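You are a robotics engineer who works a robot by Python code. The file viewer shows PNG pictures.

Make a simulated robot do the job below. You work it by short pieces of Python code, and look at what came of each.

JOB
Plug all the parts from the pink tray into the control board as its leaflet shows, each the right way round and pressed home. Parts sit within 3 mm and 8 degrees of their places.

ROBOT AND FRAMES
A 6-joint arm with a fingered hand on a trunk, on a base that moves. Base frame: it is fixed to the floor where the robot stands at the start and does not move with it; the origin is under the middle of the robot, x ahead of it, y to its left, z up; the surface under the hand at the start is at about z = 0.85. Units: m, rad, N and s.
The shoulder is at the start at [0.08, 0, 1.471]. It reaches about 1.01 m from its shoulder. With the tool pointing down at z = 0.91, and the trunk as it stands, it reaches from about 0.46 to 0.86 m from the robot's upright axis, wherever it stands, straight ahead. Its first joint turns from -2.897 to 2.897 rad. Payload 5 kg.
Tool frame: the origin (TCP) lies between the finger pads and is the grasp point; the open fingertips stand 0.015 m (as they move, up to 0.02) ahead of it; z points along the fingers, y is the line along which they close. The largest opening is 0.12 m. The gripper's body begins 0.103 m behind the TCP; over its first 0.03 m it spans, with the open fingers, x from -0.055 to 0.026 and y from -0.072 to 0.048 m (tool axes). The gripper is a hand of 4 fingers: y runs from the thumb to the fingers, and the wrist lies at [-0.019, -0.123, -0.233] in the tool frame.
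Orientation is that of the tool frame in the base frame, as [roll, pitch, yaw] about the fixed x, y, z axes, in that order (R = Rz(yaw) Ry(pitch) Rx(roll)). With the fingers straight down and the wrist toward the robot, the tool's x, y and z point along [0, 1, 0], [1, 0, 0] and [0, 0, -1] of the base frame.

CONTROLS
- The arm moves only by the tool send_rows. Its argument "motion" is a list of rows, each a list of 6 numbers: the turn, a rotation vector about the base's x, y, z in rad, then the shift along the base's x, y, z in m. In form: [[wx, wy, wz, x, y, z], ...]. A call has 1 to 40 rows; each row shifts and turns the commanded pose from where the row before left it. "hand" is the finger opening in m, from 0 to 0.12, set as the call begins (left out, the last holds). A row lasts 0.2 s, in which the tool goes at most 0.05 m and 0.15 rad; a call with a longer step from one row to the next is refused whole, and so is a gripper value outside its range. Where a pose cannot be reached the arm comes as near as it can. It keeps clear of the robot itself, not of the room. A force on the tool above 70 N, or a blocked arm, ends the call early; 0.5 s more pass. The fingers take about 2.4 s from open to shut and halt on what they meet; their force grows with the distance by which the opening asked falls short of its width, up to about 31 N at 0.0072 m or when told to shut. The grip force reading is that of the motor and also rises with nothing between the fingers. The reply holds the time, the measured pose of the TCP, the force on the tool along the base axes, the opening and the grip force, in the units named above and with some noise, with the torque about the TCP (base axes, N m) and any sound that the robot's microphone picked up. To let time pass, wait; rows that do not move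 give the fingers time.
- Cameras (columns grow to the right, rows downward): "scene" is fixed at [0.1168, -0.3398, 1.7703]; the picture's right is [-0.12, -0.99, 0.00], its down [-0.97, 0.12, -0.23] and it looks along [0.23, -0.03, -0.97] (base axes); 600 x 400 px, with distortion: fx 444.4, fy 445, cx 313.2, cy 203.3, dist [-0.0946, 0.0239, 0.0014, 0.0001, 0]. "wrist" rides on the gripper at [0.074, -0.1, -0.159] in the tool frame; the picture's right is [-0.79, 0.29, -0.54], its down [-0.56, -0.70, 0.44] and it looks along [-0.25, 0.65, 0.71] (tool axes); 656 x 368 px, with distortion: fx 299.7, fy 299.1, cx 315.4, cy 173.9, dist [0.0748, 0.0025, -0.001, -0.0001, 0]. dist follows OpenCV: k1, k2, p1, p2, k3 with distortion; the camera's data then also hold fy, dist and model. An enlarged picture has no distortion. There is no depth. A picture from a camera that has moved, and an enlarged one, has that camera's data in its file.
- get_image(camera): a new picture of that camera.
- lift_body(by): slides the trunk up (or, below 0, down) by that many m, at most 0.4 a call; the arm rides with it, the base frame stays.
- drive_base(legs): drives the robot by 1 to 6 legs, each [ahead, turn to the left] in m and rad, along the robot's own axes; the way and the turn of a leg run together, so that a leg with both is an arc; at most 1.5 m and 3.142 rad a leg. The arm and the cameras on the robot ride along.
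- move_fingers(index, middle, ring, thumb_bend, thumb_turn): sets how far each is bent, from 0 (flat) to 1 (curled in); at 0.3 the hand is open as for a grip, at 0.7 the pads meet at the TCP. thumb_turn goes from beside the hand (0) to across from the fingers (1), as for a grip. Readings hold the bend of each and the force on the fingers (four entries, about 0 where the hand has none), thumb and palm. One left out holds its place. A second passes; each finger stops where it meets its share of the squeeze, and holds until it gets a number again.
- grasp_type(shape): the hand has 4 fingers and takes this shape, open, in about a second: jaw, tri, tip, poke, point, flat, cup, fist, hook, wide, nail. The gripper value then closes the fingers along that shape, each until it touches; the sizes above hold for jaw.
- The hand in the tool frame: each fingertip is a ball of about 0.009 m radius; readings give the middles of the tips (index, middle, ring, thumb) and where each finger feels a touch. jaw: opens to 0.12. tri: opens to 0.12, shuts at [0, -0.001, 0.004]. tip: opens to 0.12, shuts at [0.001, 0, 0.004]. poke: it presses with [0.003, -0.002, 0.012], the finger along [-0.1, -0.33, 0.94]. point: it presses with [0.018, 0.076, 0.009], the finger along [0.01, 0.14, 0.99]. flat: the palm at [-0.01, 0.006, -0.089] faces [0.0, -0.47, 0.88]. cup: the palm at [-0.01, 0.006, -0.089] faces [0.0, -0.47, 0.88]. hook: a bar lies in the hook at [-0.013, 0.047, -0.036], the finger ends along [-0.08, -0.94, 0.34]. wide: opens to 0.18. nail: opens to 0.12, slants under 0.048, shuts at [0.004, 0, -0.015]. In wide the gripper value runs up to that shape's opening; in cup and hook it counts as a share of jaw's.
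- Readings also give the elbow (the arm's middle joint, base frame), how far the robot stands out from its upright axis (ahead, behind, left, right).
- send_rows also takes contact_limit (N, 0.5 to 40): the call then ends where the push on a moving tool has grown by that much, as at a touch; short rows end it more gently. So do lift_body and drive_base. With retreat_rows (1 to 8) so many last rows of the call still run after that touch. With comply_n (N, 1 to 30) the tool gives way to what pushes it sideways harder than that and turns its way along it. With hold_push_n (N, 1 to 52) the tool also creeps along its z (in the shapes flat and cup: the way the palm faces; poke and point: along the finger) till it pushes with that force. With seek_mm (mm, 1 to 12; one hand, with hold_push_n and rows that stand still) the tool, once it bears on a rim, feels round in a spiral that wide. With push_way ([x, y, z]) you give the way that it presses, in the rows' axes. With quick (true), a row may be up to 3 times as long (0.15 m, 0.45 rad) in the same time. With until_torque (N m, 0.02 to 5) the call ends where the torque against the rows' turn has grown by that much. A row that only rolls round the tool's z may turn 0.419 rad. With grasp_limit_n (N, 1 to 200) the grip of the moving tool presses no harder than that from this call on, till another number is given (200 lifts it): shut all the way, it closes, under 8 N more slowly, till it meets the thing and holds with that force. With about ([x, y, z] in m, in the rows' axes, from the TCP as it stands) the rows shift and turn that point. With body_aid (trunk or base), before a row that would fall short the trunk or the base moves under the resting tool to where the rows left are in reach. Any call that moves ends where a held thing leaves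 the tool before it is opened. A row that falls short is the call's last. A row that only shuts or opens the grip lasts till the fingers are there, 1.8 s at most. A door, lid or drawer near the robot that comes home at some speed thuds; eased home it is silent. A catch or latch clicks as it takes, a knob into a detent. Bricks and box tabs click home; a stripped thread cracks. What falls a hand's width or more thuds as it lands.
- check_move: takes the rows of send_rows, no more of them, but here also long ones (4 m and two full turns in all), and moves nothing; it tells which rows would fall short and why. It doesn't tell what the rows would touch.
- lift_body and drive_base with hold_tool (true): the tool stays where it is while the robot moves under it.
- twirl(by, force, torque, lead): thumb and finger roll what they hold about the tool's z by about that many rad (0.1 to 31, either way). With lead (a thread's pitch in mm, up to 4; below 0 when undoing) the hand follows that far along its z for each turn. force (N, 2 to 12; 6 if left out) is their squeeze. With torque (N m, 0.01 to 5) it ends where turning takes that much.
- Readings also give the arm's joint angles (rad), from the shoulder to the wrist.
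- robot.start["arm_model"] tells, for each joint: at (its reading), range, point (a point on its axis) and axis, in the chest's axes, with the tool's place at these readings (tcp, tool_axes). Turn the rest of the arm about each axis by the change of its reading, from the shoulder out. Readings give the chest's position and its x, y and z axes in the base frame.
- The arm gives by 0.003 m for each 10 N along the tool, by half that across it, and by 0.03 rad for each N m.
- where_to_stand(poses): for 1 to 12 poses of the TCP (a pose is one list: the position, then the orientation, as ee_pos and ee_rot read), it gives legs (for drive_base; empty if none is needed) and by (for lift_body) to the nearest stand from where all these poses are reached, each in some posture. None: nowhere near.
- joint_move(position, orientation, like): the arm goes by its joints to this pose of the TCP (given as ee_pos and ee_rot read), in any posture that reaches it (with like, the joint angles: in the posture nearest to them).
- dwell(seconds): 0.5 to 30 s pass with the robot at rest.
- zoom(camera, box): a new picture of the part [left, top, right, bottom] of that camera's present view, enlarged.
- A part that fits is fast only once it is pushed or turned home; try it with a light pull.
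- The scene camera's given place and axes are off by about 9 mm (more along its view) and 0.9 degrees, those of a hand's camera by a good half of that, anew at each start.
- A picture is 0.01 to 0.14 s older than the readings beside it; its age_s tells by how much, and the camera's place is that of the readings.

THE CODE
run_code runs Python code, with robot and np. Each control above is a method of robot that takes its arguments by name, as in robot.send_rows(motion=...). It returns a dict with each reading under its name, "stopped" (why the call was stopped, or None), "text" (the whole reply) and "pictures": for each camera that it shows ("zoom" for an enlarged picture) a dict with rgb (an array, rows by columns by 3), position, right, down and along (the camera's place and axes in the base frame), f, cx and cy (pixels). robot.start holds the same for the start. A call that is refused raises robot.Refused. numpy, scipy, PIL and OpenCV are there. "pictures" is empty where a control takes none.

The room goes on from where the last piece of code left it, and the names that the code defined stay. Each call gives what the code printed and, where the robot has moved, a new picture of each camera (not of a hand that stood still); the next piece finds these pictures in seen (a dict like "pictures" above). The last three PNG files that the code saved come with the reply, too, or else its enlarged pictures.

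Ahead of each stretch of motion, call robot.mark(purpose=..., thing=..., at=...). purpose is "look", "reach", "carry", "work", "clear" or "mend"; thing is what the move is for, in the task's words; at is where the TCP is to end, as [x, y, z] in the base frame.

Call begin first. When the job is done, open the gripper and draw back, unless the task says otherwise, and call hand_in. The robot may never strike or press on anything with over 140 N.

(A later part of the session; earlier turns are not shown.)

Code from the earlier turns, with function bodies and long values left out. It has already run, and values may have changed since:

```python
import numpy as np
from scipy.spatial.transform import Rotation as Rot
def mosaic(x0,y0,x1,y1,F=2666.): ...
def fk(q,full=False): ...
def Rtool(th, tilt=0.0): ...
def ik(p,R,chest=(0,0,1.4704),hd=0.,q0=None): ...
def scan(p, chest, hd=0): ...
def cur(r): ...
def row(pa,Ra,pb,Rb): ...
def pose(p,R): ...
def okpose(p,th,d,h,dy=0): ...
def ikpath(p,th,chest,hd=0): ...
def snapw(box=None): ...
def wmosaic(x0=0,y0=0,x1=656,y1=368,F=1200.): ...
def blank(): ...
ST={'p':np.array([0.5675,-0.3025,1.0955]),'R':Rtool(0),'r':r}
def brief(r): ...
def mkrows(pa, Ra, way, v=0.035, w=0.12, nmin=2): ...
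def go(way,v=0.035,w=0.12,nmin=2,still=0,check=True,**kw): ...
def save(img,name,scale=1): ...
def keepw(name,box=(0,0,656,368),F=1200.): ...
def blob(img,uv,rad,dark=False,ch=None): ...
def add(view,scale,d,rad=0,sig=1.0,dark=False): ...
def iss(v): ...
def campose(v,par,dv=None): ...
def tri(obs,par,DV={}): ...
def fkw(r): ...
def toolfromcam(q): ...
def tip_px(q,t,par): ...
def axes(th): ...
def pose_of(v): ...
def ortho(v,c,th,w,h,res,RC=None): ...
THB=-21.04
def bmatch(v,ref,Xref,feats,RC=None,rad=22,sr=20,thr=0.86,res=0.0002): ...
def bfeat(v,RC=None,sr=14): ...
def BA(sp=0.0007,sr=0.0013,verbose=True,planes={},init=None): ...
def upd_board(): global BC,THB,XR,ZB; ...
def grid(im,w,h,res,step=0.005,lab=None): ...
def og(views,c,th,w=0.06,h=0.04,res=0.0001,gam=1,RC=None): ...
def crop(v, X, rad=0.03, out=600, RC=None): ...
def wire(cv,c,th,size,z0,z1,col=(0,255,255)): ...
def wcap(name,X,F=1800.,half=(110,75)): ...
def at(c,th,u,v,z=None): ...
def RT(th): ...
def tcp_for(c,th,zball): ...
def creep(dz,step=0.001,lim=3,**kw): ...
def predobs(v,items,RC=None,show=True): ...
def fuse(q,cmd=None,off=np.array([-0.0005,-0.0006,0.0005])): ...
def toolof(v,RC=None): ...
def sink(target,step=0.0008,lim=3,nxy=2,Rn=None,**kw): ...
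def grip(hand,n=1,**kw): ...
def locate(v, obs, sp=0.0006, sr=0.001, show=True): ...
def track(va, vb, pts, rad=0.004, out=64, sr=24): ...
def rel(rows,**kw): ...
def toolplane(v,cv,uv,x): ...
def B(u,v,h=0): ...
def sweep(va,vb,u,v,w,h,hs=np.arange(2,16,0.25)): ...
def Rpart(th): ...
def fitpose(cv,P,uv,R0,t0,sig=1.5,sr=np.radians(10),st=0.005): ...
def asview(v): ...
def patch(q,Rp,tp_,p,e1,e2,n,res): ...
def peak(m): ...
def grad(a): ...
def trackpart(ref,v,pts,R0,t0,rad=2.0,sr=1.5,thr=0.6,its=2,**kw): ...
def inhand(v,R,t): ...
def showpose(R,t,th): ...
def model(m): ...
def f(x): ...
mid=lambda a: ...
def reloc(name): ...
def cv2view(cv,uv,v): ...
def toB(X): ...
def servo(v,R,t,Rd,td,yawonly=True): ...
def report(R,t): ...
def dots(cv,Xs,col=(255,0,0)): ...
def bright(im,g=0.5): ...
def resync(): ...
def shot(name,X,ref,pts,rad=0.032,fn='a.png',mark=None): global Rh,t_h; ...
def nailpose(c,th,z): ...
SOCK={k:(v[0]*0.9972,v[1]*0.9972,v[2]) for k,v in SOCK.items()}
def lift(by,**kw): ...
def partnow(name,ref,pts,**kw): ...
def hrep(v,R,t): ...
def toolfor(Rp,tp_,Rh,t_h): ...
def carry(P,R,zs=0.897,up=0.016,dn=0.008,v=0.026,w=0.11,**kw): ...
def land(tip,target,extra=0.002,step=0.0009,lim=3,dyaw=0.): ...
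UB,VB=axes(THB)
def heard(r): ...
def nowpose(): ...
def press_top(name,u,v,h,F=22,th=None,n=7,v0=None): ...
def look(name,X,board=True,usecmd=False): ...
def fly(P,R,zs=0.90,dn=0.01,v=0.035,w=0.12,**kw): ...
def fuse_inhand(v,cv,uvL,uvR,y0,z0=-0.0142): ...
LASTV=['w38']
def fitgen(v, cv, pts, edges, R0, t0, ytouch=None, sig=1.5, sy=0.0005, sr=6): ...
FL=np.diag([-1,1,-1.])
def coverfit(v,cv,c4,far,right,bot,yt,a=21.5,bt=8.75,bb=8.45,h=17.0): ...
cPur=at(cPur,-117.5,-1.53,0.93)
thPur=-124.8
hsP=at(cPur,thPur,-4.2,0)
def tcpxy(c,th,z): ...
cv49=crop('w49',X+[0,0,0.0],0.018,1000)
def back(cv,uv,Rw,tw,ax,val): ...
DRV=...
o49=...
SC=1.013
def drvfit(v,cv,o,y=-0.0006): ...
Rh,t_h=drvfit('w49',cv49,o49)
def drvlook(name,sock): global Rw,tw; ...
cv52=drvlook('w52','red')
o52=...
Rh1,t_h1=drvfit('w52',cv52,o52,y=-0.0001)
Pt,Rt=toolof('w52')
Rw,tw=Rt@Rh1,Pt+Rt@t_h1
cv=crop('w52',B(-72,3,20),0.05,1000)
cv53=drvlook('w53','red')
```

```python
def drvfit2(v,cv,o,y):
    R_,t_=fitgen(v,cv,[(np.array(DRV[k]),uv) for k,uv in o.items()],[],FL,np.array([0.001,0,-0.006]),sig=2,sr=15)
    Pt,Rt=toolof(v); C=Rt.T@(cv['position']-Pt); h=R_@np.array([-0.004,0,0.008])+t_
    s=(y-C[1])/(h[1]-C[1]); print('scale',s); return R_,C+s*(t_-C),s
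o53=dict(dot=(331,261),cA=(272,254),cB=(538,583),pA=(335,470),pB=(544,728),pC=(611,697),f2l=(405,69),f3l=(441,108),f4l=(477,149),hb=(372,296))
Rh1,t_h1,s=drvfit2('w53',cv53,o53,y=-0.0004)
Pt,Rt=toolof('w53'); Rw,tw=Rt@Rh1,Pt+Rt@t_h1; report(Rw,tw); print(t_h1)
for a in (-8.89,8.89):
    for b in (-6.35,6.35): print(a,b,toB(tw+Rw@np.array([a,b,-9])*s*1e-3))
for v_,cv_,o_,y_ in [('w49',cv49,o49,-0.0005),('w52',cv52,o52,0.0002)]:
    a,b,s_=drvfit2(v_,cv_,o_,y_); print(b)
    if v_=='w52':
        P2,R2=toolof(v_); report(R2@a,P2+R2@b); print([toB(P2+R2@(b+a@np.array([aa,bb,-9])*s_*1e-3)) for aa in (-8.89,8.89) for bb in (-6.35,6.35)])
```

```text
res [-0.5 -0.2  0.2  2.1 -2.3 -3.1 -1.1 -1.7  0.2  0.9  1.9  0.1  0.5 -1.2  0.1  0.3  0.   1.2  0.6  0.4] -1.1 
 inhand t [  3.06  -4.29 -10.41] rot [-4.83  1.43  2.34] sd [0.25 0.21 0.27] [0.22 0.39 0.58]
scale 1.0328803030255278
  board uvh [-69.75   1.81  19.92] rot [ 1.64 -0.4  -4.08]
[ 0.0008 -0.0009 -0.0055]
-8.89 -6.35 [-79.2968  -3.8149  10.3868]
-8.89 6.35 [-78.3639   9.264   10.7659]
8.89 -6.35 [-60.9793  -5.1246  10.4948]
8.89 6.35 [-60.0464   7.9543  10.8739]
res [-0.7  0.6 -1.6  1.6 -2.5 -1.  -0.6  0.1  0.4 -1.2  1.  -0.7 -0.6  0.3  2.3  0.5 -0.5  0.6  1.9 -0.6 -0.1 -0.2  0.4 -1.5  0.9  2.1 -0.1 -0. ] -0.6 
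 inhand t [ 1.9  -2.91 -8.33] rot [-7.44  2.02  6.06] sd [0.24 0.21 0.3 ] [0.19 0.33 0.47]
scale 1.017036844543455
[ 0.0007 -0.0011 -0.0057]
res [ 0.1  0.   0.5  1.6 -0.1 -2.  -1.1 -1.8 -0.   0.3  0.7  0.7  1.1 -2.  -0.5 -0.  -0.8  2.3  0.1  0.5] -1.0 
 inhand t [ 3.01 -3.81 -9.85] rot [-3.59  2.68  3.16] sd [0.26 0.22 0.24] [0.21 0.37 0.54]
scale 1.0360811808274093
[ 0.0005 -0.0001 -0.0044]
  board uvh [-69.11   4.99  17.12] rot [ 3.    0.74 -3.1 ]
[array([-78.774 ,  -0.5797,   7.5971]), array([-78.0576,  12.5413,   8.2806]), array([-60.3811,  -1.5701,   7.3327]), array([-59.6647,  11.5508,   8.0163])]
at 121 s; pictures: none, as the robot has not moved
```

```python
Rh,t_h,SC=drvfit2('w53',cv53,o53,y=0.0)
def correct(v,Rp,tp_,rows=2):
    # move by the difference between the wanted and the seen tool pose
    Pt,Rt=toolof(v); P,R=toolfor(Rp,tp_,Rh,t_h); w=Rot.from_matrix(R@Rt.T).as_rotvec(); d=P-Pt
    print('turn',np.degrees(Rpart(THB).T@w).round(2),'shift',(Rpart(THB).T@d*1e3).round(2))
    return [[*(w/rows),*(d/rows)]]*rows
rows=correct('w53',Rpart(THB)@Rot.from_euler('x',0.5,degrees=True).as_matrix(),B(SOCK['red'][0],SOCK['red'][1]-0.1,8+9*SC+0.9))
r=rel(rows+[[0]*6],contact_limit=3)
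cv54=drvlook('w54','red')
```

```text
res [-0.5 -0.2  0.2  2.1 -2.3 -3.1 -1.1 -1.7  0.2  0.9  1.9  0.1  0.5 -1.2  0.1  0.3  0.   1.2  0.6  0.4] -1.1 
 inhand t [  3.06  -4.29 -10.41] rot [-4.83  1.43  2.34] sd [0.25 0.21 0.27] [0.22 0.39 0.58]
scale 1.0367773594653122
turn [-1.14  0.38  4.09] shift [-0.74  0.77 -1.19]
t 122.0 p [ 0.4066 -0.1829  0.8857] th -23.12 z [ 0.0764 -0.0588 -0.9953] F [0.2, 0.4, -0.5] M [0.03, -0.03, -0.02] open 0.0052 grip 9.3 stop None
tips [0.0061, 0.0101, -0.015] [0.0038, -0.0134, -0.0173] ff [6.9, 0.0, 0.0, 0.0, 6.9, 0.0] touch [[0.004, 0.0042, -0.0135], None, None, [0.0038, -0.0046, -0.0156]] meanF None sound None
w54f n 16 rms 0.38 d [-0.1  0.2 -0.1 -0.6  0.7  0.8] tool [ 0.4054 -0.1826  0.8868]
  board uvh [-70.33   3.3   18.75] rot [ 0.52 -0.01  0.42]
cmd [ 0.4061 -0.1829  0.8846] true-cmd (u,v,z) [-0.0317 -0.7555  2.1918]
at 122 s; pictures: scene, wrist, a.png
```

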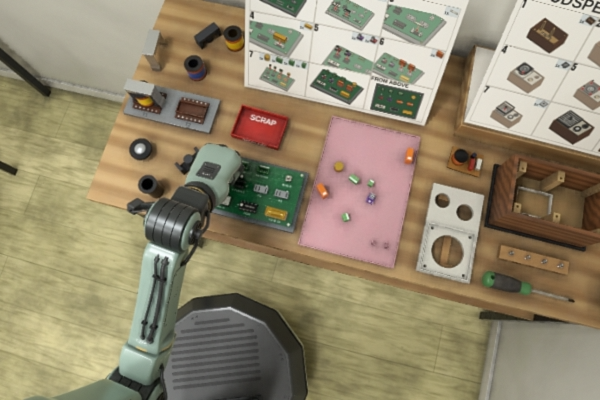

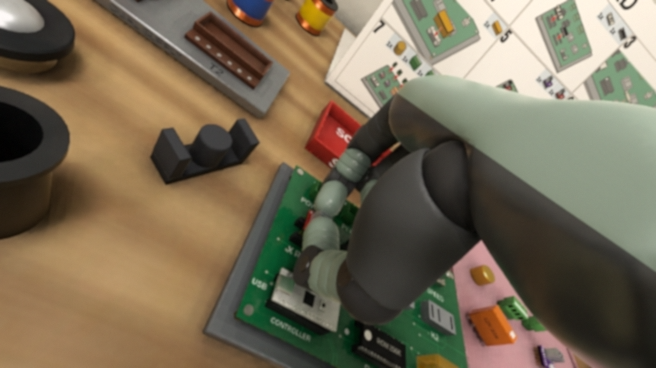

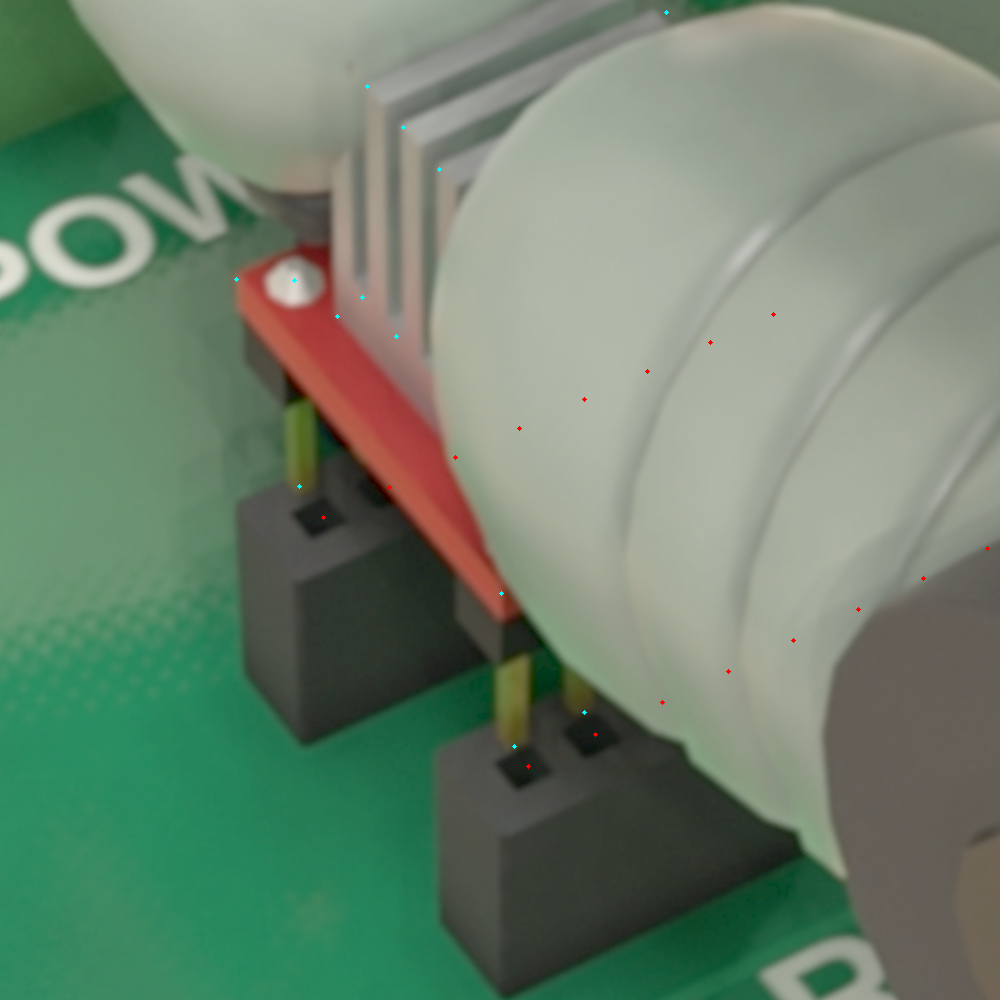

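```python
robot.mark(purpose='carry',thing='red driver',at=list(map(float,ST['p']-[0,0,0.006])))
d=0.0003*UB-0.0004*VB
p_before=ST['p'].copy(); z0=nowpose()[2]
r=rel([[0,0,0,*(d+[0,0,-0.0004])]]+[[0,0,0,0,0,-0.0008]]*8,contact_limit=3)
if r['stopped']: ST['p']=p_before+d+[0,0,nowpose()[2]-z0]
cv55=drvlook('w55','red')
```

```text
t 124.0 p [ 0.4057 -0.1835  0.8791] th -23.01 z [ 0.081  -0.0584 -0.995 ] F [-0.7, 0.7, 2.0] M [0.03, 0.0, 0.01] open 0.0054 grip 9.3 stop None
tips [0.0061, 0.0101, -0.015] [0.0038, -0.0134, -0.0173] ff [7.5, 0.0, 0.0, 0.0, 8.7, 0.0] touch [[0.0039, 0.0038, -0.0141], None, None, [0.0037, -0.0058, -0.0133]] meanF None sound None
w55f n 16 rms 0.40 d [-0.2  0.3 -1.2 -0.5  0.5  0.9] tool [ 0.405  -0.1828  0.8801]
  board uvh [-69.98   2.97  12.06] rot [0.6  0.05 0.4 ]
cmd [ 0.4056 -0.183   0.8778] true-cmd (u,v,z) [ 0.0085 -0.6806  2.3065]
at 124 s; pictures: scene, wrist, a.png
```

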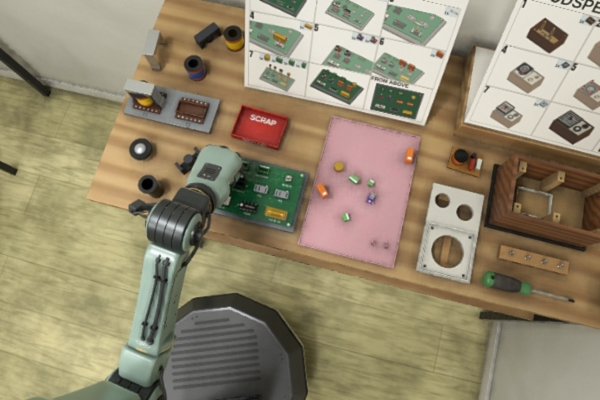

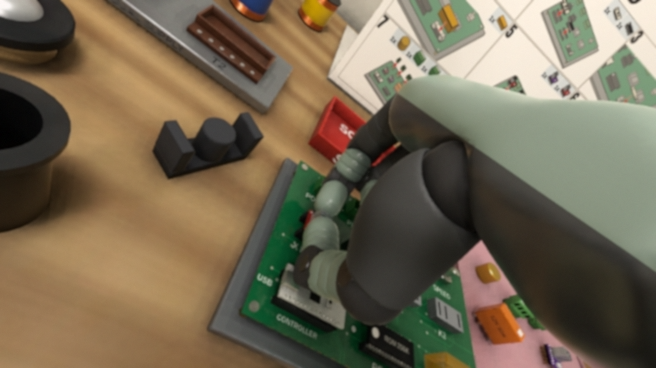

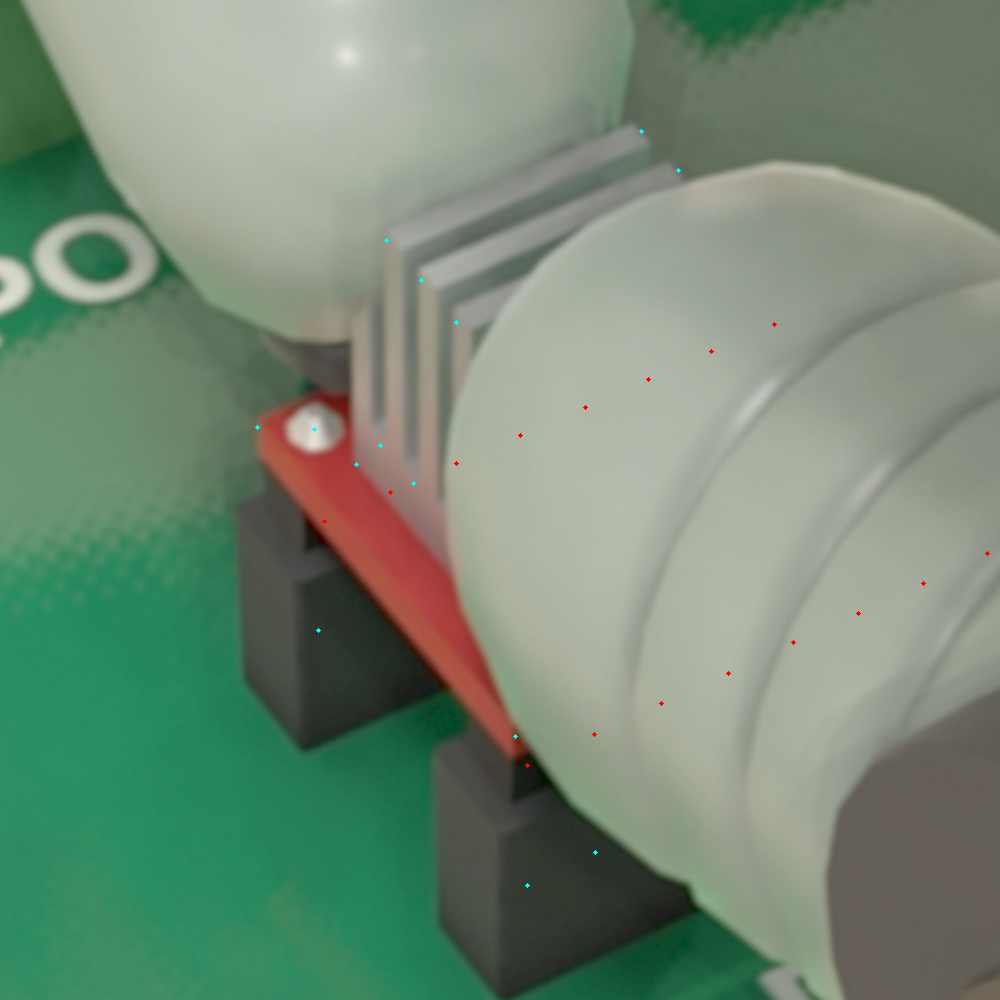

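```python
robot.mark(purpose='work',thing='red driver',at=list(map(float,ST['p']-[0,0,0.001])))
r=rel([[0]*6]*6,hold_push_n=16,push_way=[0,0,-1]); heard(r)
print(r['text'][-400:])
cv56=drvlook('w56','red')
```

```text
t 125.4 p [ 0.4051 -0.1824  0.8787] th -22.98 z [ 0.0767 -0.0533 -0.9956] F [-1.6, -0.7, 15.3] M [0.19, 0.28, 0.04] open 0.0066 grip 9.1 stop None
tips [0.0063, 0.0108, -0.0168] [0.0041, -0.0136, -0.0172] ff [9.3, 0.0, 0.0, 0.0, 17.8, 0.1] touch [[0.0044, 0.0044, -0.013], None, None, [0.0019, -0.0053, -0.0121]] meanF [-1.14, 0.14, 13.49] sound None
HEARD: heard: snap
-0.103, 0.0, 2.248, 0.038, -1.407, -0.077]
elbow: [-0.0053, 0.0003, 0.9474]
joints allow a turn about the tool's z of: [1.396, -1.396]
trunk travel left (down, up): [-0.635, 0.205]
robot x, y, heading: [-0.0816, 0.0007, 0.001]
stands out: [0.547, 0.296, 0.338, 0.338]
chest position: [-0.0808, -0.0003, 1.3563]
chest axes: [[1.0, 0.0, 0.0011], [0.0, 1.0, -0.0004], [-0.0011, 0.0004, 1.0]]
heard: snap
w56f n 16 rms 0.39 d [ 0.1  0.2 -1.1 -0.1  0.7  0.4] tool [ 0.405  -0.1828  0.8791]
  board uvh [-69.94   2.98  11.07] rot [0.45 0.17 0.41]
cmd [ 0.4056 -0.183   0.8778] true-cmd (u,v,z) [ 0.0431 -0.6857  1.3144]
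at 125 s; pictures: scene, wrist, a.png
```

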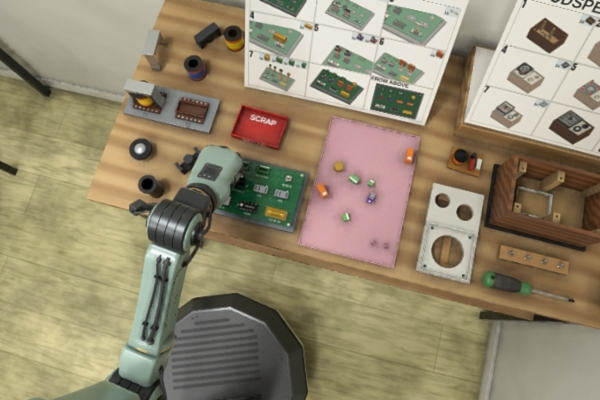

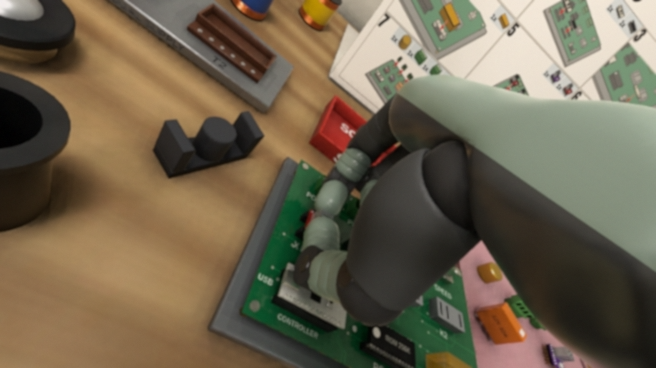

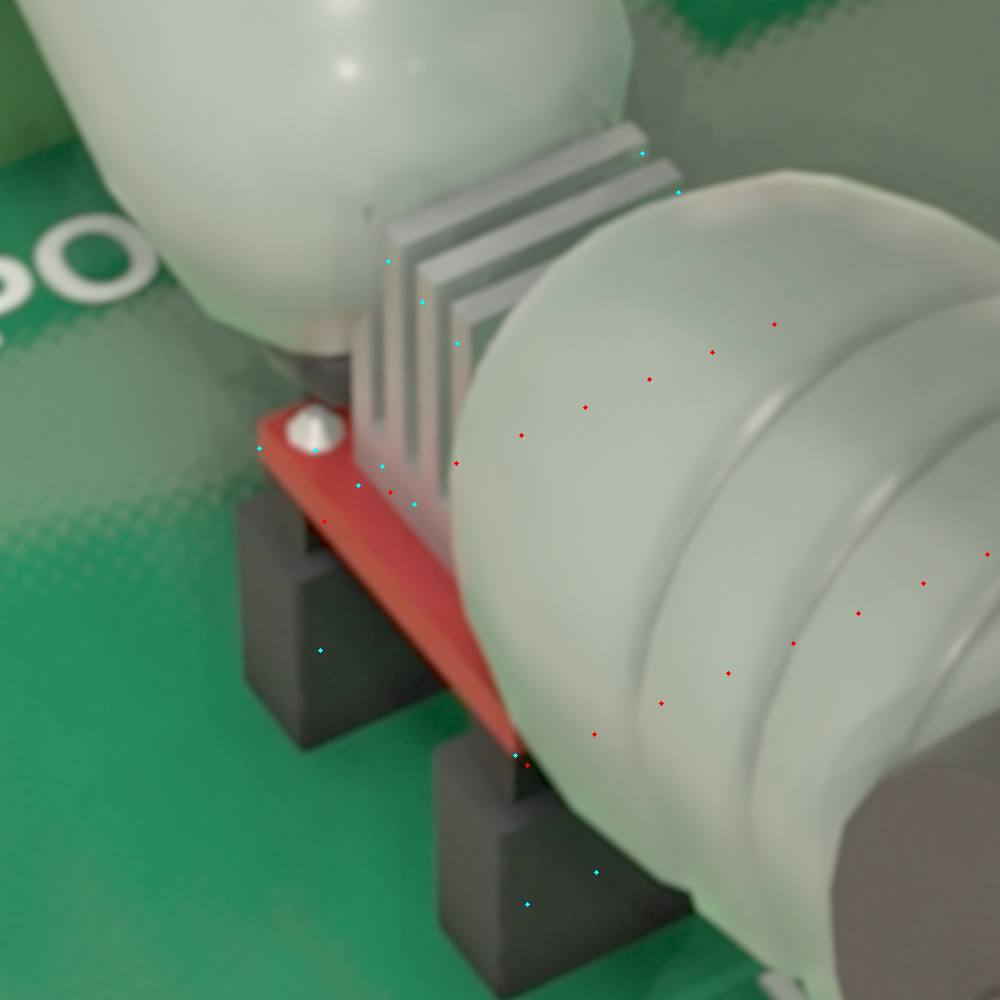

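```python
save(np.vstack([og(['s39','w47f'],cPur,thPur,0.05,0.04,0.0001),og(['s39','w47f'],cPur+[0,0,0.0113],thPur,0.05,0.04,0.0001)]),'a.png')
Pg,Rg=nailpose(hsP,thPur,0.8590); print(Pg)
print(ikpath(Pg,thPur-2,np.array([-0.08,0,1.356])))
```

```text
[ 0.3284 -0.4897  0.859 ]
(array([ 0.7766,  0.4469,  0.    ,  1.4924, -0.6564, -1.7851,  1.2407]), np.float64(4.272081445070979e-16), np.float64(0.22206160848845946))
at 125 s; pictures: a.png
```

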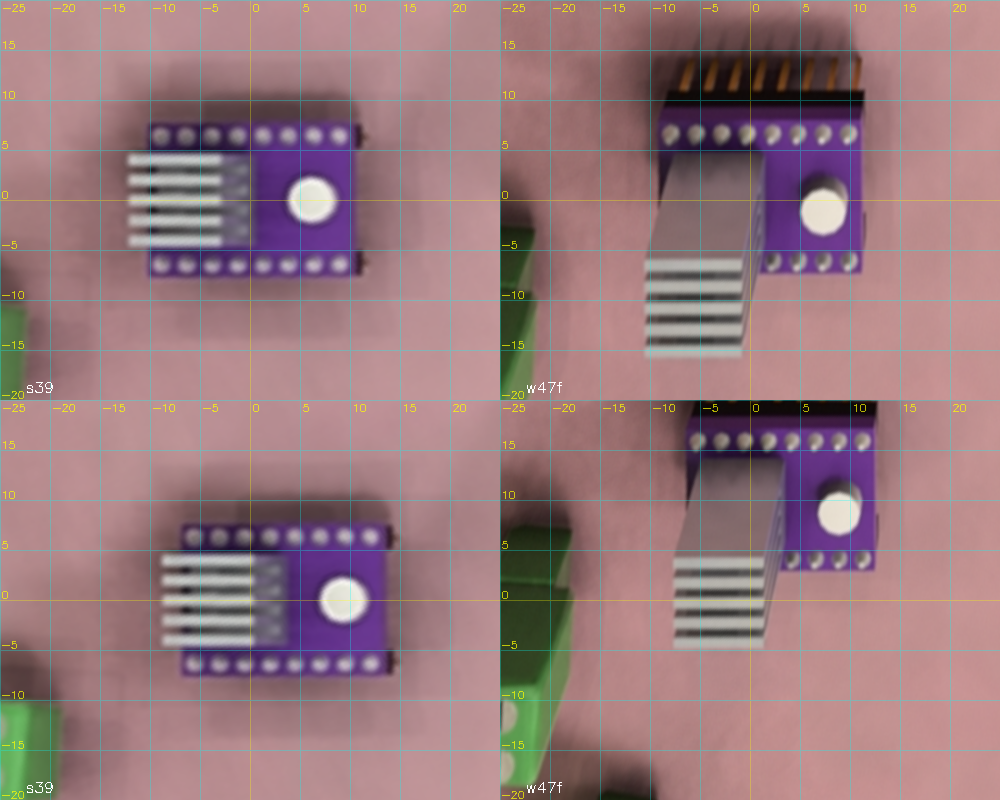

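```python
def unload():
    F=ST['r']['contact_force'][2]; dz=0.00045*max(F,0)
    pz=nowpose()[2]
    r=rel([[0,0,0,0,0,dz]]); ST['p'][2]=pz+0.0005
    return r
robot.mark(purpose='clear',thing='red driver',at=list(map(float,ST['p']+[0,0,0.02])))
unload()
r=rel([[0,0,0,0,0,0.0005],[0,0,0,0,0,0.005],[0,0,0,0,0,0.009]],hand=0.018)
Pg,Rg=nailpose(hsP+0.0004*axes(thPur)[0],thPur,0.8590)
robot.mark(purpose='reach',thing='purple driver',at=list(map(float,Pg)))
r=fly(Pg,Rg,zs=0.900,dn=0.014)
q=wcap('w57',hsP,half=(75,60)); fuse(q)
cv57=crop('w57',hsP+[0,0,0.003],0.025,1000); cv57['rgb']=bright(cv57['rgb'],0.7)
dots(cv57,[cPur+Rpart(thPur)@np.array(p)*1e-3 for p in DRV.values()],(0,255,255)); save(cv57['rgb'],'a.png'); print(r['fingertips'],r.get('touch'),r['finger forces'])
```

```text
t 125.9 p [ 0.4066 -0.1838  0.8788] th -22.97 z [ 0.0763 -0.0542 -0.9956] F [0.2, -0.4, 2.9] M [0.05, 0.05, -0.01] open 0.0054 grip 9.2 stop None
tips [0.0063, 0.0099, -0.0157] [0.0043, -0.0125, -0.0171] ff [8.2, 0.0, 0.1, 0.0, 8.4, 0.1] touch [[0.0039, 0.0039, -0.0138], None, None, [0.0032, -0.0048, -0.0136]] meanF None sound None
t 127.8 p [ 0.4045 -0.1821  0.8937] th -23.14 z [ 0.078  -0.0552 -0.9954] F [-0.2, -0.3, -0.5] M [0.02, -0.01, -0.01] open 0.0205 grip 0.1 stop None
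tips [0.0047, 0.0188, -0.0137] [0.0025, -0.02, -0.0156] ff [0.1, 0.0, 0.1, 0.0, 0.0, 0.0] touch None meanF None sound None
t 132.0 p [ 0.3282 -0.492   0.8574] th -126.84 z [ 0.002  -0.0007 -1.    ] F [-1.2, -0.1, -0.5] M [-0.01, -0.04, 0.03] open 0.0204 grip 0.1 stop None
[[0.0047, 0.0188, -0.0137], [-0.0122, -0.0044, -0.0564], [-0.0325, -0.0079, -0.066], [0.0025, -0.02, -0.0156]] None [0.1, 0.0, 0.1, 0.1, 0.0, 0.0]
at 132 s; pictures: scene, wrist, a.png
```

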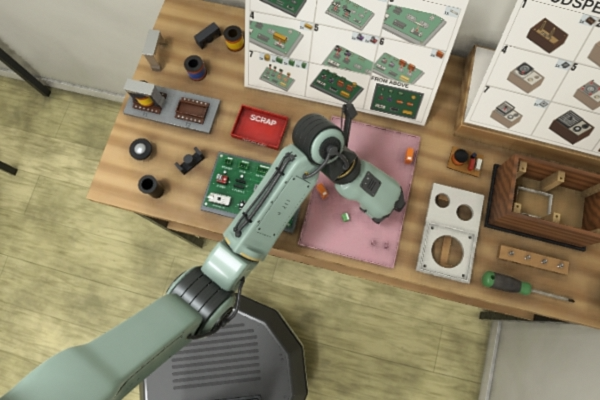

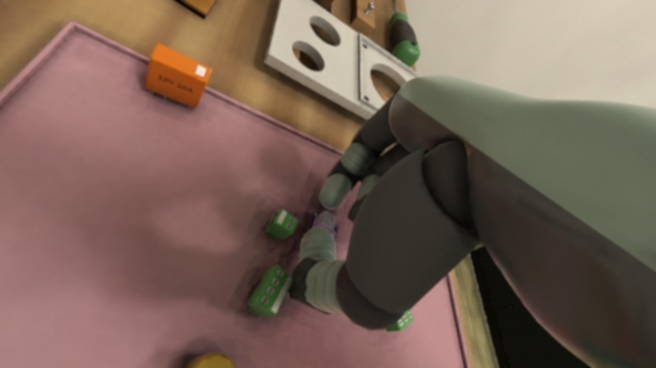

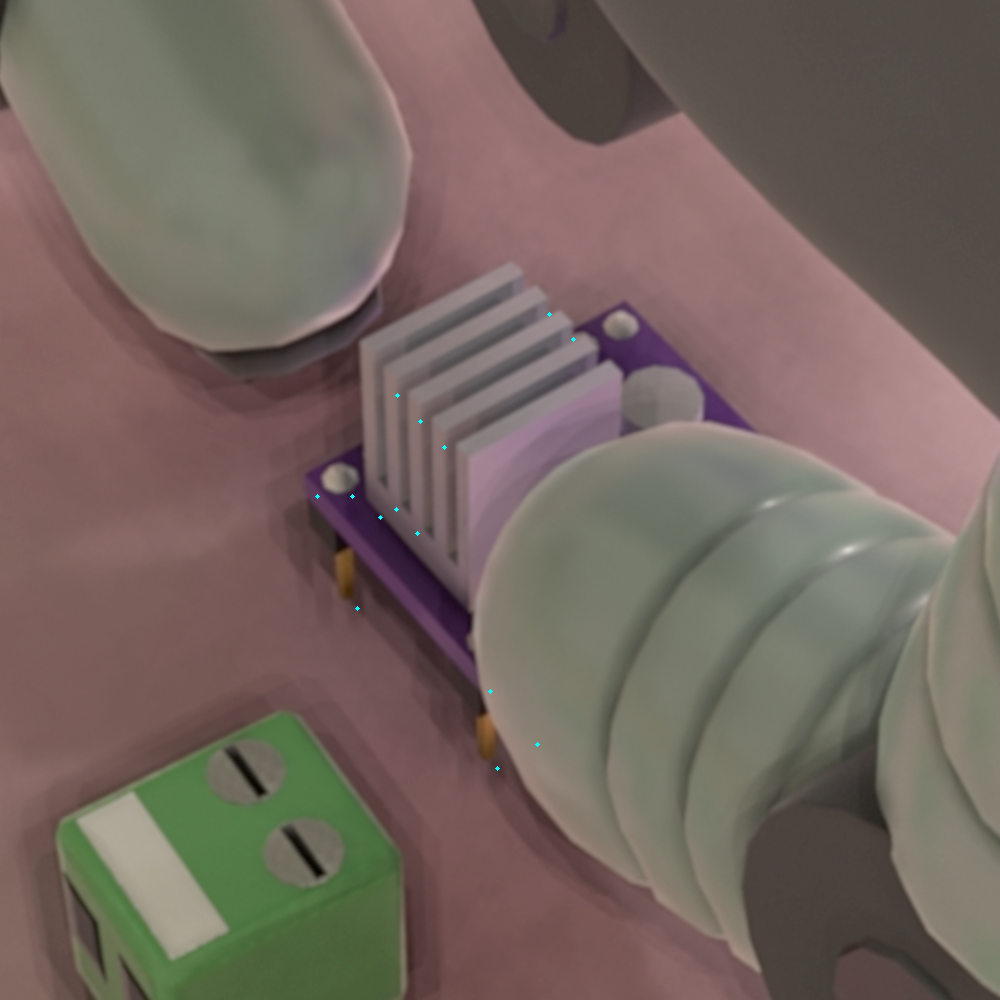

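```python
r=grip(0.0,grasp_limit_n=10)
assert r['touch'][0] is not None and r['touch'][3] is not None
robot.mark(purpose='carry',thing='purple driver',at=list(map(float,B(-36,3,8))))
r=rel([[0,0,0,0,0,0.004],[0,0,0,0,0,0.008],[0,0,0,0,0,0.010],[0,0,0,0,0,0.006]])
X=hsP+[0,0,0.028]
q=wcap('w58',X,half=(75,60)); fuse(q)
cv58=crop('w58',X,0.018,1000); save(bright(cv58['rgb'],0.6),'a.png')
```

```text
t 133.6 p [ 0.3284 -0.492   0.8572] th -126.84 z [ 0.002  -0.0023 -1.    ] F [0.4, -0.4, -0.4] M [0.0, 0.01, 0.0] open 0.0066 grip 9.9 stop None
tips [0.0061, 0.0125, -0.0138] [0.0027, -0.0164, -0.0159] ff [8.6, 0.1, 0.1, 0.0, 8.5, 0.0] touch [[0.0001, 0.0054, -0.0058], None, None, [0.0008, -0.0098, -0.0069]]
t 134.8 p [ 0.3296 -0.491   0.885 ] th -126.84 z [ 0.0044 -0.0041 -1.    ] F [0.1, 0.9, 0.8] M [-0.01, 0.0, 0.0] open 0.0065 grip 9.7 stop None
tips [0.0061, 0.0125, -0.0138] [0.0027, -0.0164, -0.0159] ff [8.7, 0.1, 0.0, 0.1, 8.8, 0.1] touch [[-0.0006, 0.0055, -0.0052], None, None, [0.0007, -0.0104, -0.0069]] meanF None sound None
at 135 s; pictures: scene, wrist, a.png
```

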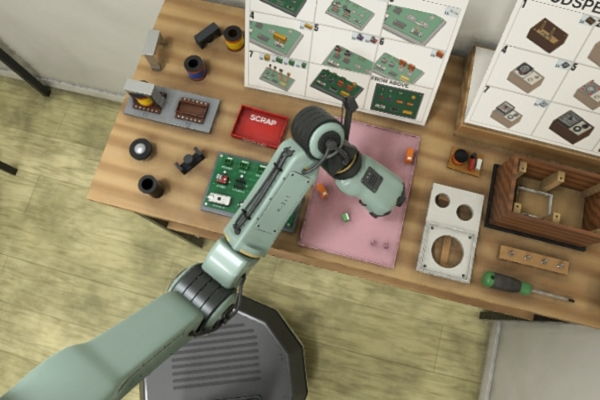

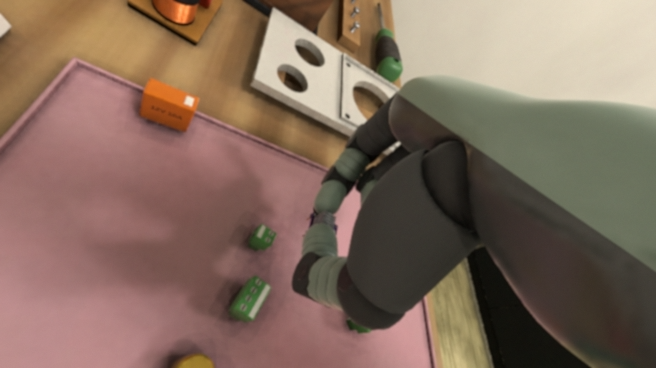

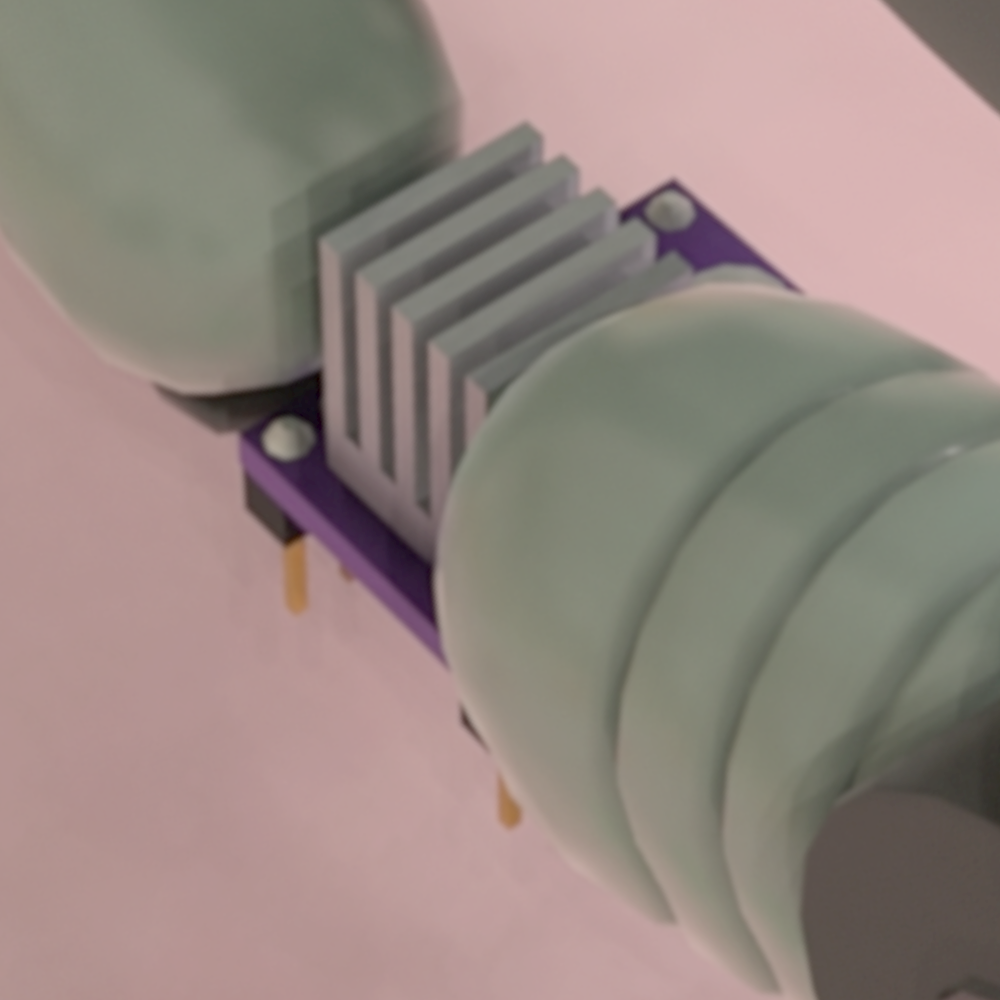

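```python
DRV.update(dot3=(8.89,6.35,.3),cC=(10.2,7.6,0),f1l=(-8.42,4.6,11.35),f1r=(0.62,4.6,11.35))
def drvfit2(v,cv,o,y,pt=(-4,0,8)):
    R_,t_=fitgen(v,cv,[(np.array(DRV[k]),uv) for k,uv in o.items()],[],FL,np.array([0.001,0,-0.006]),sig=2,sr=15)
    Pt,Rt=toolof(v); C=Rt.T@(cv['position']-Pt); h=R_@np.array(pt)*1e-3+t_
    s=(y-C[1])/(h[1]-C[1]); print('scale',s,'t',C+s*(t_-C)); return R_,C+s*(t_-C),s
o58=dict(dot=(288,437),dot3=(670,210),cA=(240,434),cC=(674,179),pA=(297,612),pB=(510,826),f1l=(319,240),f1r=(527,121),f2l=(355,274),f2r=(563,155),f3l=(391,308),f3r=(600,189),f4l=(428,344),hb=(328,466))
Rh,t_h,SC=drvfit2('w58',cv58,o58,-0.00185,(-4,0,-0.5))
print((Rh@np.array([-4,7.6,0])*1e-3+t_h)*1e3,(Rh@np.array([-4,-7.6,0])*1e-3+t_h)*1e3)
P,R=toolfor(Rpart(THB),B(*SOCK['purple'][:2],8+9+2.5),Rh,t_h); print(P,R[:,2])
```

```text
res [-0.8  0.3  0.6  0.4 -2.1  3.1  1.2  1.3 -1.2 -2.1  1.5 -3.  -0.2  0.6 -0.2  0.6  0.   0.3  0.2 -0.4  0.2  0.4  0.4 -1.3  0.1 -0.3 -0.  -0.3] -0.9 
 inhand t [ 0.05 -3.58 -9.75] rot [-2.16  1.06  5.9 ] sd [0.19 0.16 0.19] [0.22 0.34 0.46]
scale 1.0210479640687582 t [-0.0015 -0.0014 -0.0066]
[ 3.3087  5.7327 -6.3834] [ 1.7409 -9.3759 -6.942 ]
[ 0.3929 -0.2167  0.8858] [ 0.0269 -0.0324 -0.9991]
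at 135 s; pictures: none, as the robot has not moved
```

```python
P,R=toolfor(Rpart(THB),B(SOCK['purple'][0],SOCK['purple'][1]+0.6,8+9.2+1.5),Rh,t_h)
r=carry(P,R,zs=0.904)
cv59=drvlook('w59','purple'); print(r['fingertips'],r['touch'],r['finger forces'])
```

```text
t 139.2 p [ 0.3928 -0.2182  0.8827] th -27.41 z [ 0.0261 -0.027  -0.9993] F [-1.3, -0.6, 0.6] M [-0.03, 0.0, 0.01] open 0.0059 grip 10.0 stop None
w59f n 17 rms 0.45 d [-0.3  0.1  0.1 -0.   0.9  0.6] tool [ 0.3924 -0.2178  0.8841]
  board uvh [-30.89   3.16  17.78] rot [-0.14  0.27 -0.27]
cmd [ 0.3934 -0.2169  0.885 ] true-cmd (u,v,z) [ 1.2006 -0.5962 -0.9201]
[[0.0044, 0.011, -0.0142], [-0.0111, -0.0027, -0.0683], [-0.0334, -0.0045, -0.0783], [0.0039, -0.0172, -0.0145]] [[-0.0001, 0.0046, -0.0076], None, None, [0.0002, -0.0095, -0.0059]] [8.9, 0.1, 0.0, 0.1, 9.7, 0.0]
at 139 s; pictures: scene, wrist, a.png
```

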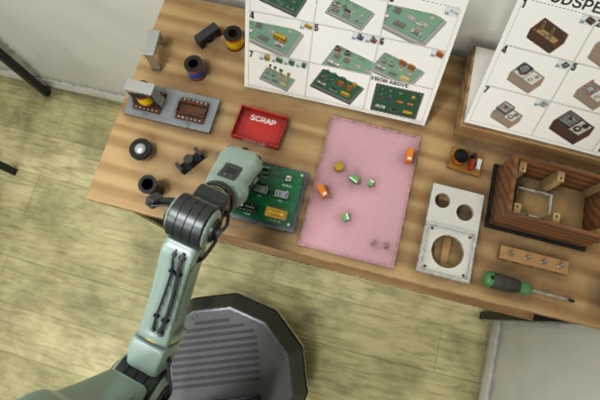

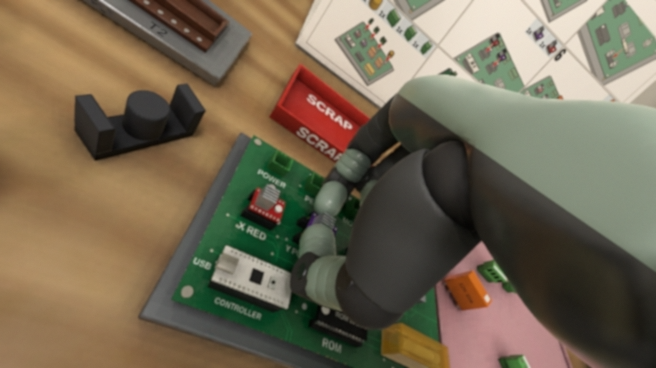

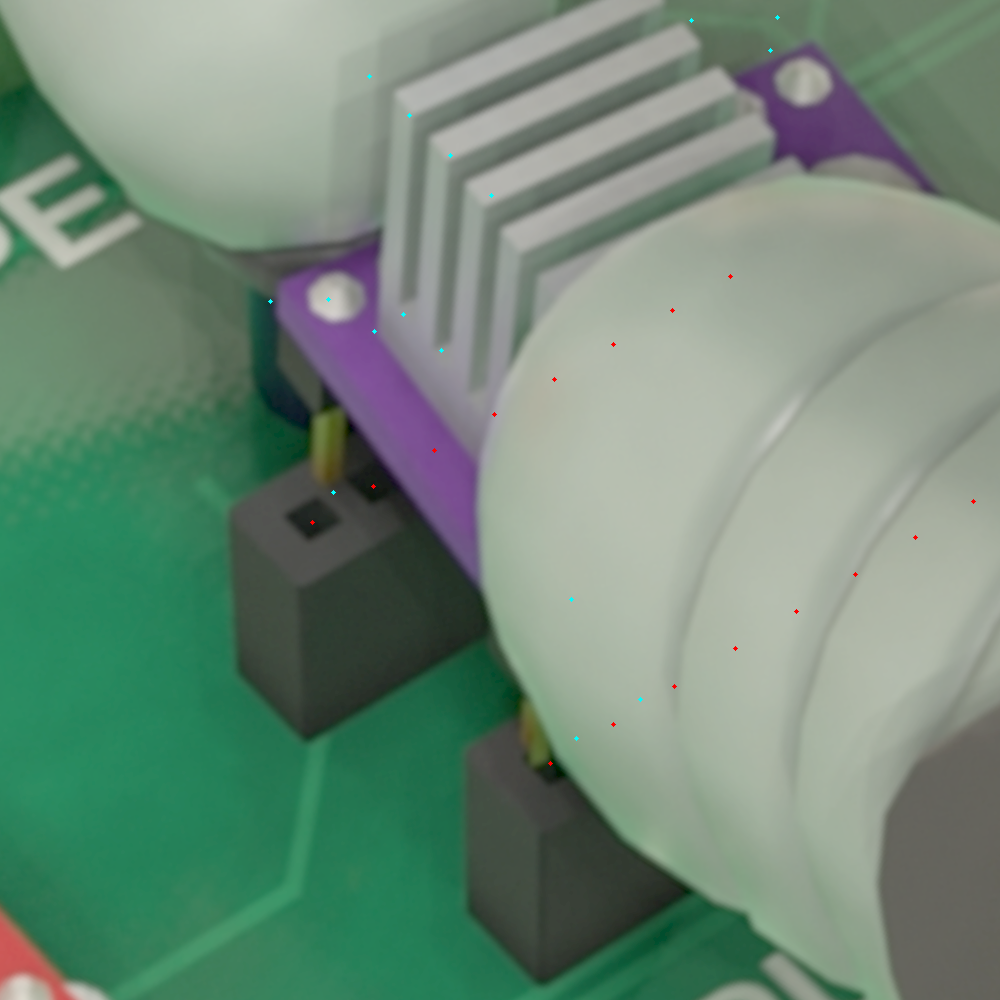

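```python
o59=dict(dot=(336,296),dot3=(803,81),cA=(280,283),cC=(815,42),pA=(326,481),pB=(540,767),f1l=(394,94),f2l=(429,138),f2r=(683,24),f3l=(465,184),f3r=(722,68),f4l=(500,229),hb=(378,332))
Rh,t_h,SC=drvfit2('w59',cv59,o59,-0.00195,(-4,0,-0.5))
Pt,Rt=toolof('w59'); Rw,tw=Rt@Rh,Pt+Rt@t_h; report(Rw,tw)
for a in (-8.89,8.89):
    for b in (-6.35,6.35): print(a,b,toB(tw+Rw@np.array([a,b,-9])*SC*1e-3)-[SOCK['purple'][0]+a,SOCK['purple'][1]+b,8])
print((Rh@np.array([-4,7.6,0])*1e-3+t_h)*1e3,(Rh@np.array([-4,-7.6,0])*1e-3+t_h)*1e3)
print(ST['r']['text'])
```

```text
res [-0.4  0.2  1.1 -0.6 -1.1  4.5  0.4  1.7 -0.4 -1.2 -0.2 -5.1 -0.6 -0.1  0.1  0.1  0.4 -0.5  0.1 -0.1 -0.4 -0.7  0.9  0.4  0.   1.1] -0.9 
 inhand t [ 0.49 -4.67 -9.61] rot [1.9  1.97 1.13] sd [0.16 0.13 0.16] [0.19 0.3  0.42]
scale 1.0273531798814257 t [-0.0015 -0.0019 -0.0055]
  board uvh [-30.91   2.72  16.67] rot [ 4.    1.05 -5.  ]
-8.89 -6.35 [ 0.2752  0.8911 -0.8045]
-8.89 6.35 [1.4195 1.1571 0.0952]
8.89 -6.35 [ 0.689  -0.6875 -1.1938]
8.89 6.35 [ 1.8333 -0.4215 -0.2942]
[ 2.6841  5.6297 -5.8822] [ 2.3927 -9.559  -5.3727]
clock: 139.2
ee_pos: [0.3928, -0.2182, 0.8827]
ee_rot: [3.106, 0.012, 1.092]
contact_force: [-1.3, -0.6, 0.6]
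moment: [-0.03, 0.0, 0.01]
opening: 0.0059
grip_force: 10.0
shape: nail
bend: [0.74, 1.0, 1.0, 0.48, 1.0]
finger forces: [8.9, 0.1, 0.0, 0.1, 9.7, 0.0]
fingertips: [[0.0044, 0.011, -0.0142], [-0.0111, -0.0027, -0.0683], [-0.0334, -0.0045, -0.0783], [0.0039, -0.0172, -0.0145]]
touch: [[-0.0001, 0.0046, -0.0076], -, -, [0.0002, -0.0095, -0.0059]]
joint angles: [0.571, -0.047, 0.0, 2.232, 0.049, -1.503, -0.082]
elbow: [0.0164, -0.0075, 0.9481]
joints allow a turn about the tool's z of: [1.222, -1.222]
trunk travel left (down, up): [-0.635, 0.205]
robot x, y, heading: [-0.0816, 0.0007, 0.001]
stands out: [0.535, 0.296, 0.338, 0.338]
chest position: [-0.0805, -0.0008, 1.3576]
chest axes: [[1.0, 0.0, 0.0002], [0.0, 1.0, 0.0], [-0.0002, 0.0, 1.0]]
at 139 s; pictures: none, as the robot has not moved
```

```python
robot.mark(purpose='mend',thing='purple driver',at=list(map(float,ST['p']+[0,0,0.0015])))
rows=correct('w59',Rpart(THB),B(SOCK['purple'][0],SOCK['purple'][1],8+9*SC+1.0),rows=2)
a=np.array(rows); dz=a[:,5].sum(); a[0,5]=dz*1.0; a[1,5]=0; a[0,:5]*=0.5; a[1,:5]*=1.5
r=rel(list(a)+[[0]*6])
cv60=drvlook('w60','purple')
```

```text
turn [-4.   -1.05  5.  ] shift [-1.27 -0.07  1.41]
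t 139.9 p [ 0.3935 -0.2169  0.8837] th -22.17 z [-0.0415 -0.0209 -0.9989] F [-0.1, 0.1, 0.3] M [-0.02, 0.01, 0.02] open 0.0059 grip 9.7 stop None
tips [0.0044, 0.011, -0.0142] [0.0039, -0.0172, -0.0145] ff [9.2, 0.1, 0.1, 0.1, 9.2, 0.1] touch [[0.0002, 0.0051, -0.0076], None, None, [0.0001, -0.0098, -0.006]] meanF None sound None
w60f n 17 rms 0.45 d [-0.3 -0.   0.1  0.2  0.9  1.4] tool [ 0.3931 -0.2161  0.8862]
  board uvh [-32.69   3.17  18.96] rot [0.18 0.   0.31]
cmd [ 0.3938 -0.2157  0.8864] true-cmd (u,v,z) [ 0.609  -0.552  -0.2016]
at 140 s; pictures: scene, wrist, a.png
```

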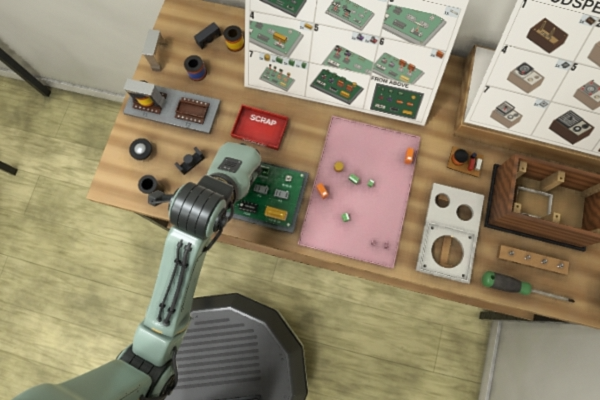

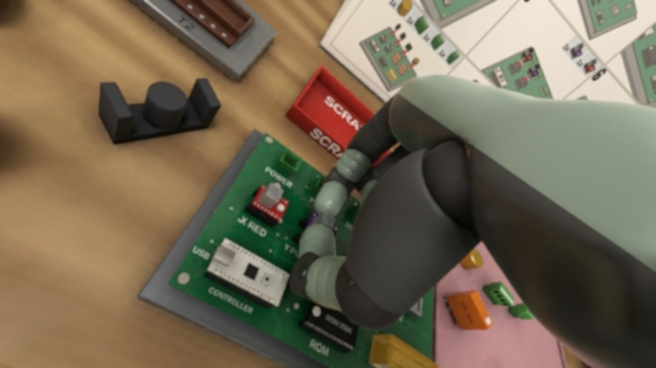

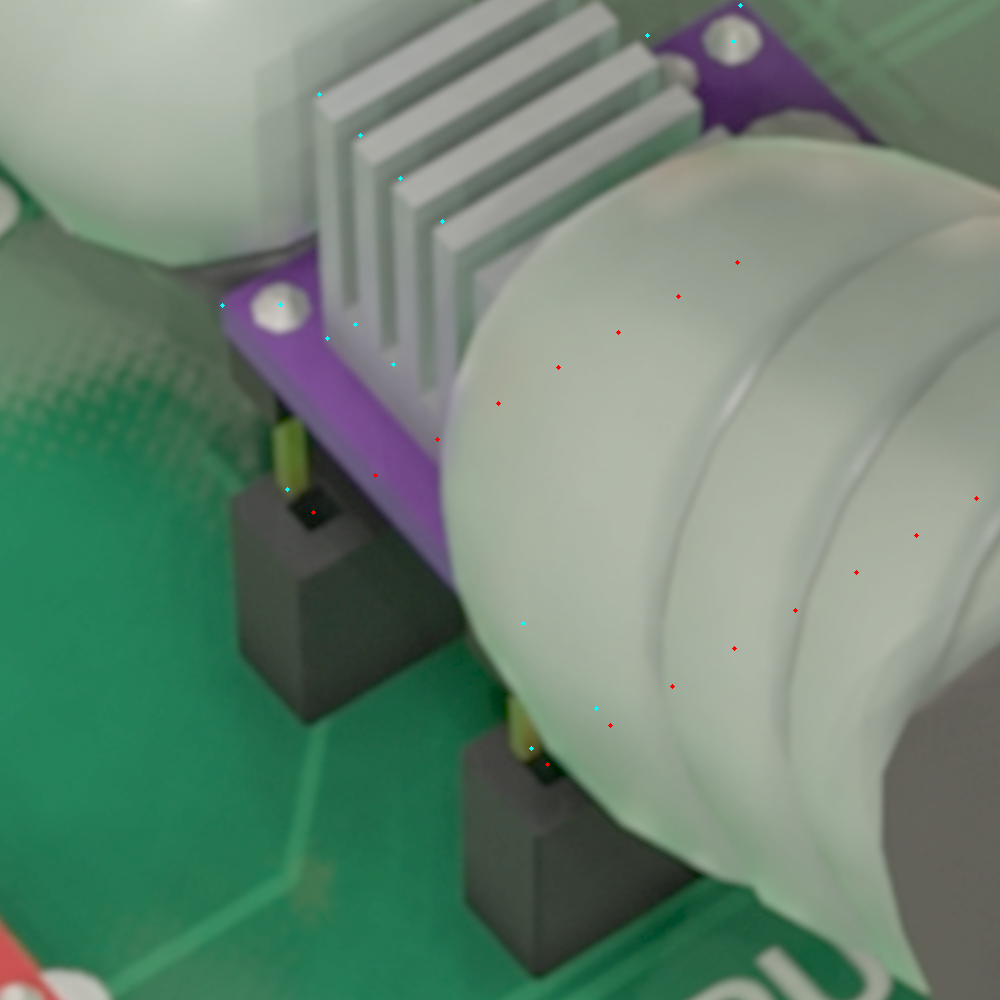

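```python
robot.mark(purpose='carry',thing='purple driver',at=list(map(float,ST['p']-[0,0,0.006])))
d=0.0008*UB-0.0002*VB
p_before=ST['p'].copy(); z0=nowpose()[2]
r=rel([[0,0,0,*(d+[0,0,-0.0002])]]+[[0,0,0,0,0,-0.0008]]*9,contact_limit=3)
if r['stopped']: ST['p']=p_before+d+[0,0,nowpose()[2]-z0]
cv61=drvlook('w61','purple')
```

```text
t 142.2 p [ 0.3936 -0.2167  0.8776] th -22.22 z [-0.0384 -0.0211 -0.999 ] F [0.2, -0.3, 0.8] M [0.03, 0.01, 0.0] open 0.006 grip 9.9 stop None
tips [0.0044, 0.0117, -0.0142] [0.0035, -0.0164, -0.016] ff [9.6, 0.1, 0.0, 0.0, 9.1, 0.1] touch [[-0.0011, 0.0053, -0.0053], None, None, [-0.0008, -0.0096, -0.0062]] meanF None sound None
w61f n 17 rms 0.47 d [-0.3  0.3 -0.  -0.7  0.5  0.8] tool [ 0.3925 -0.2166  0.8789]
  board uvh [-32.     2.77  11.63] rot [0.28 0.07 0.25]
cmd [ 0.3934 -0.2164  0.879 ] true-cmd (u,v,z) [ 0.4969 -0.7416 -0.1212]
at 142 s; pictures: scene, wrist, a.png
```

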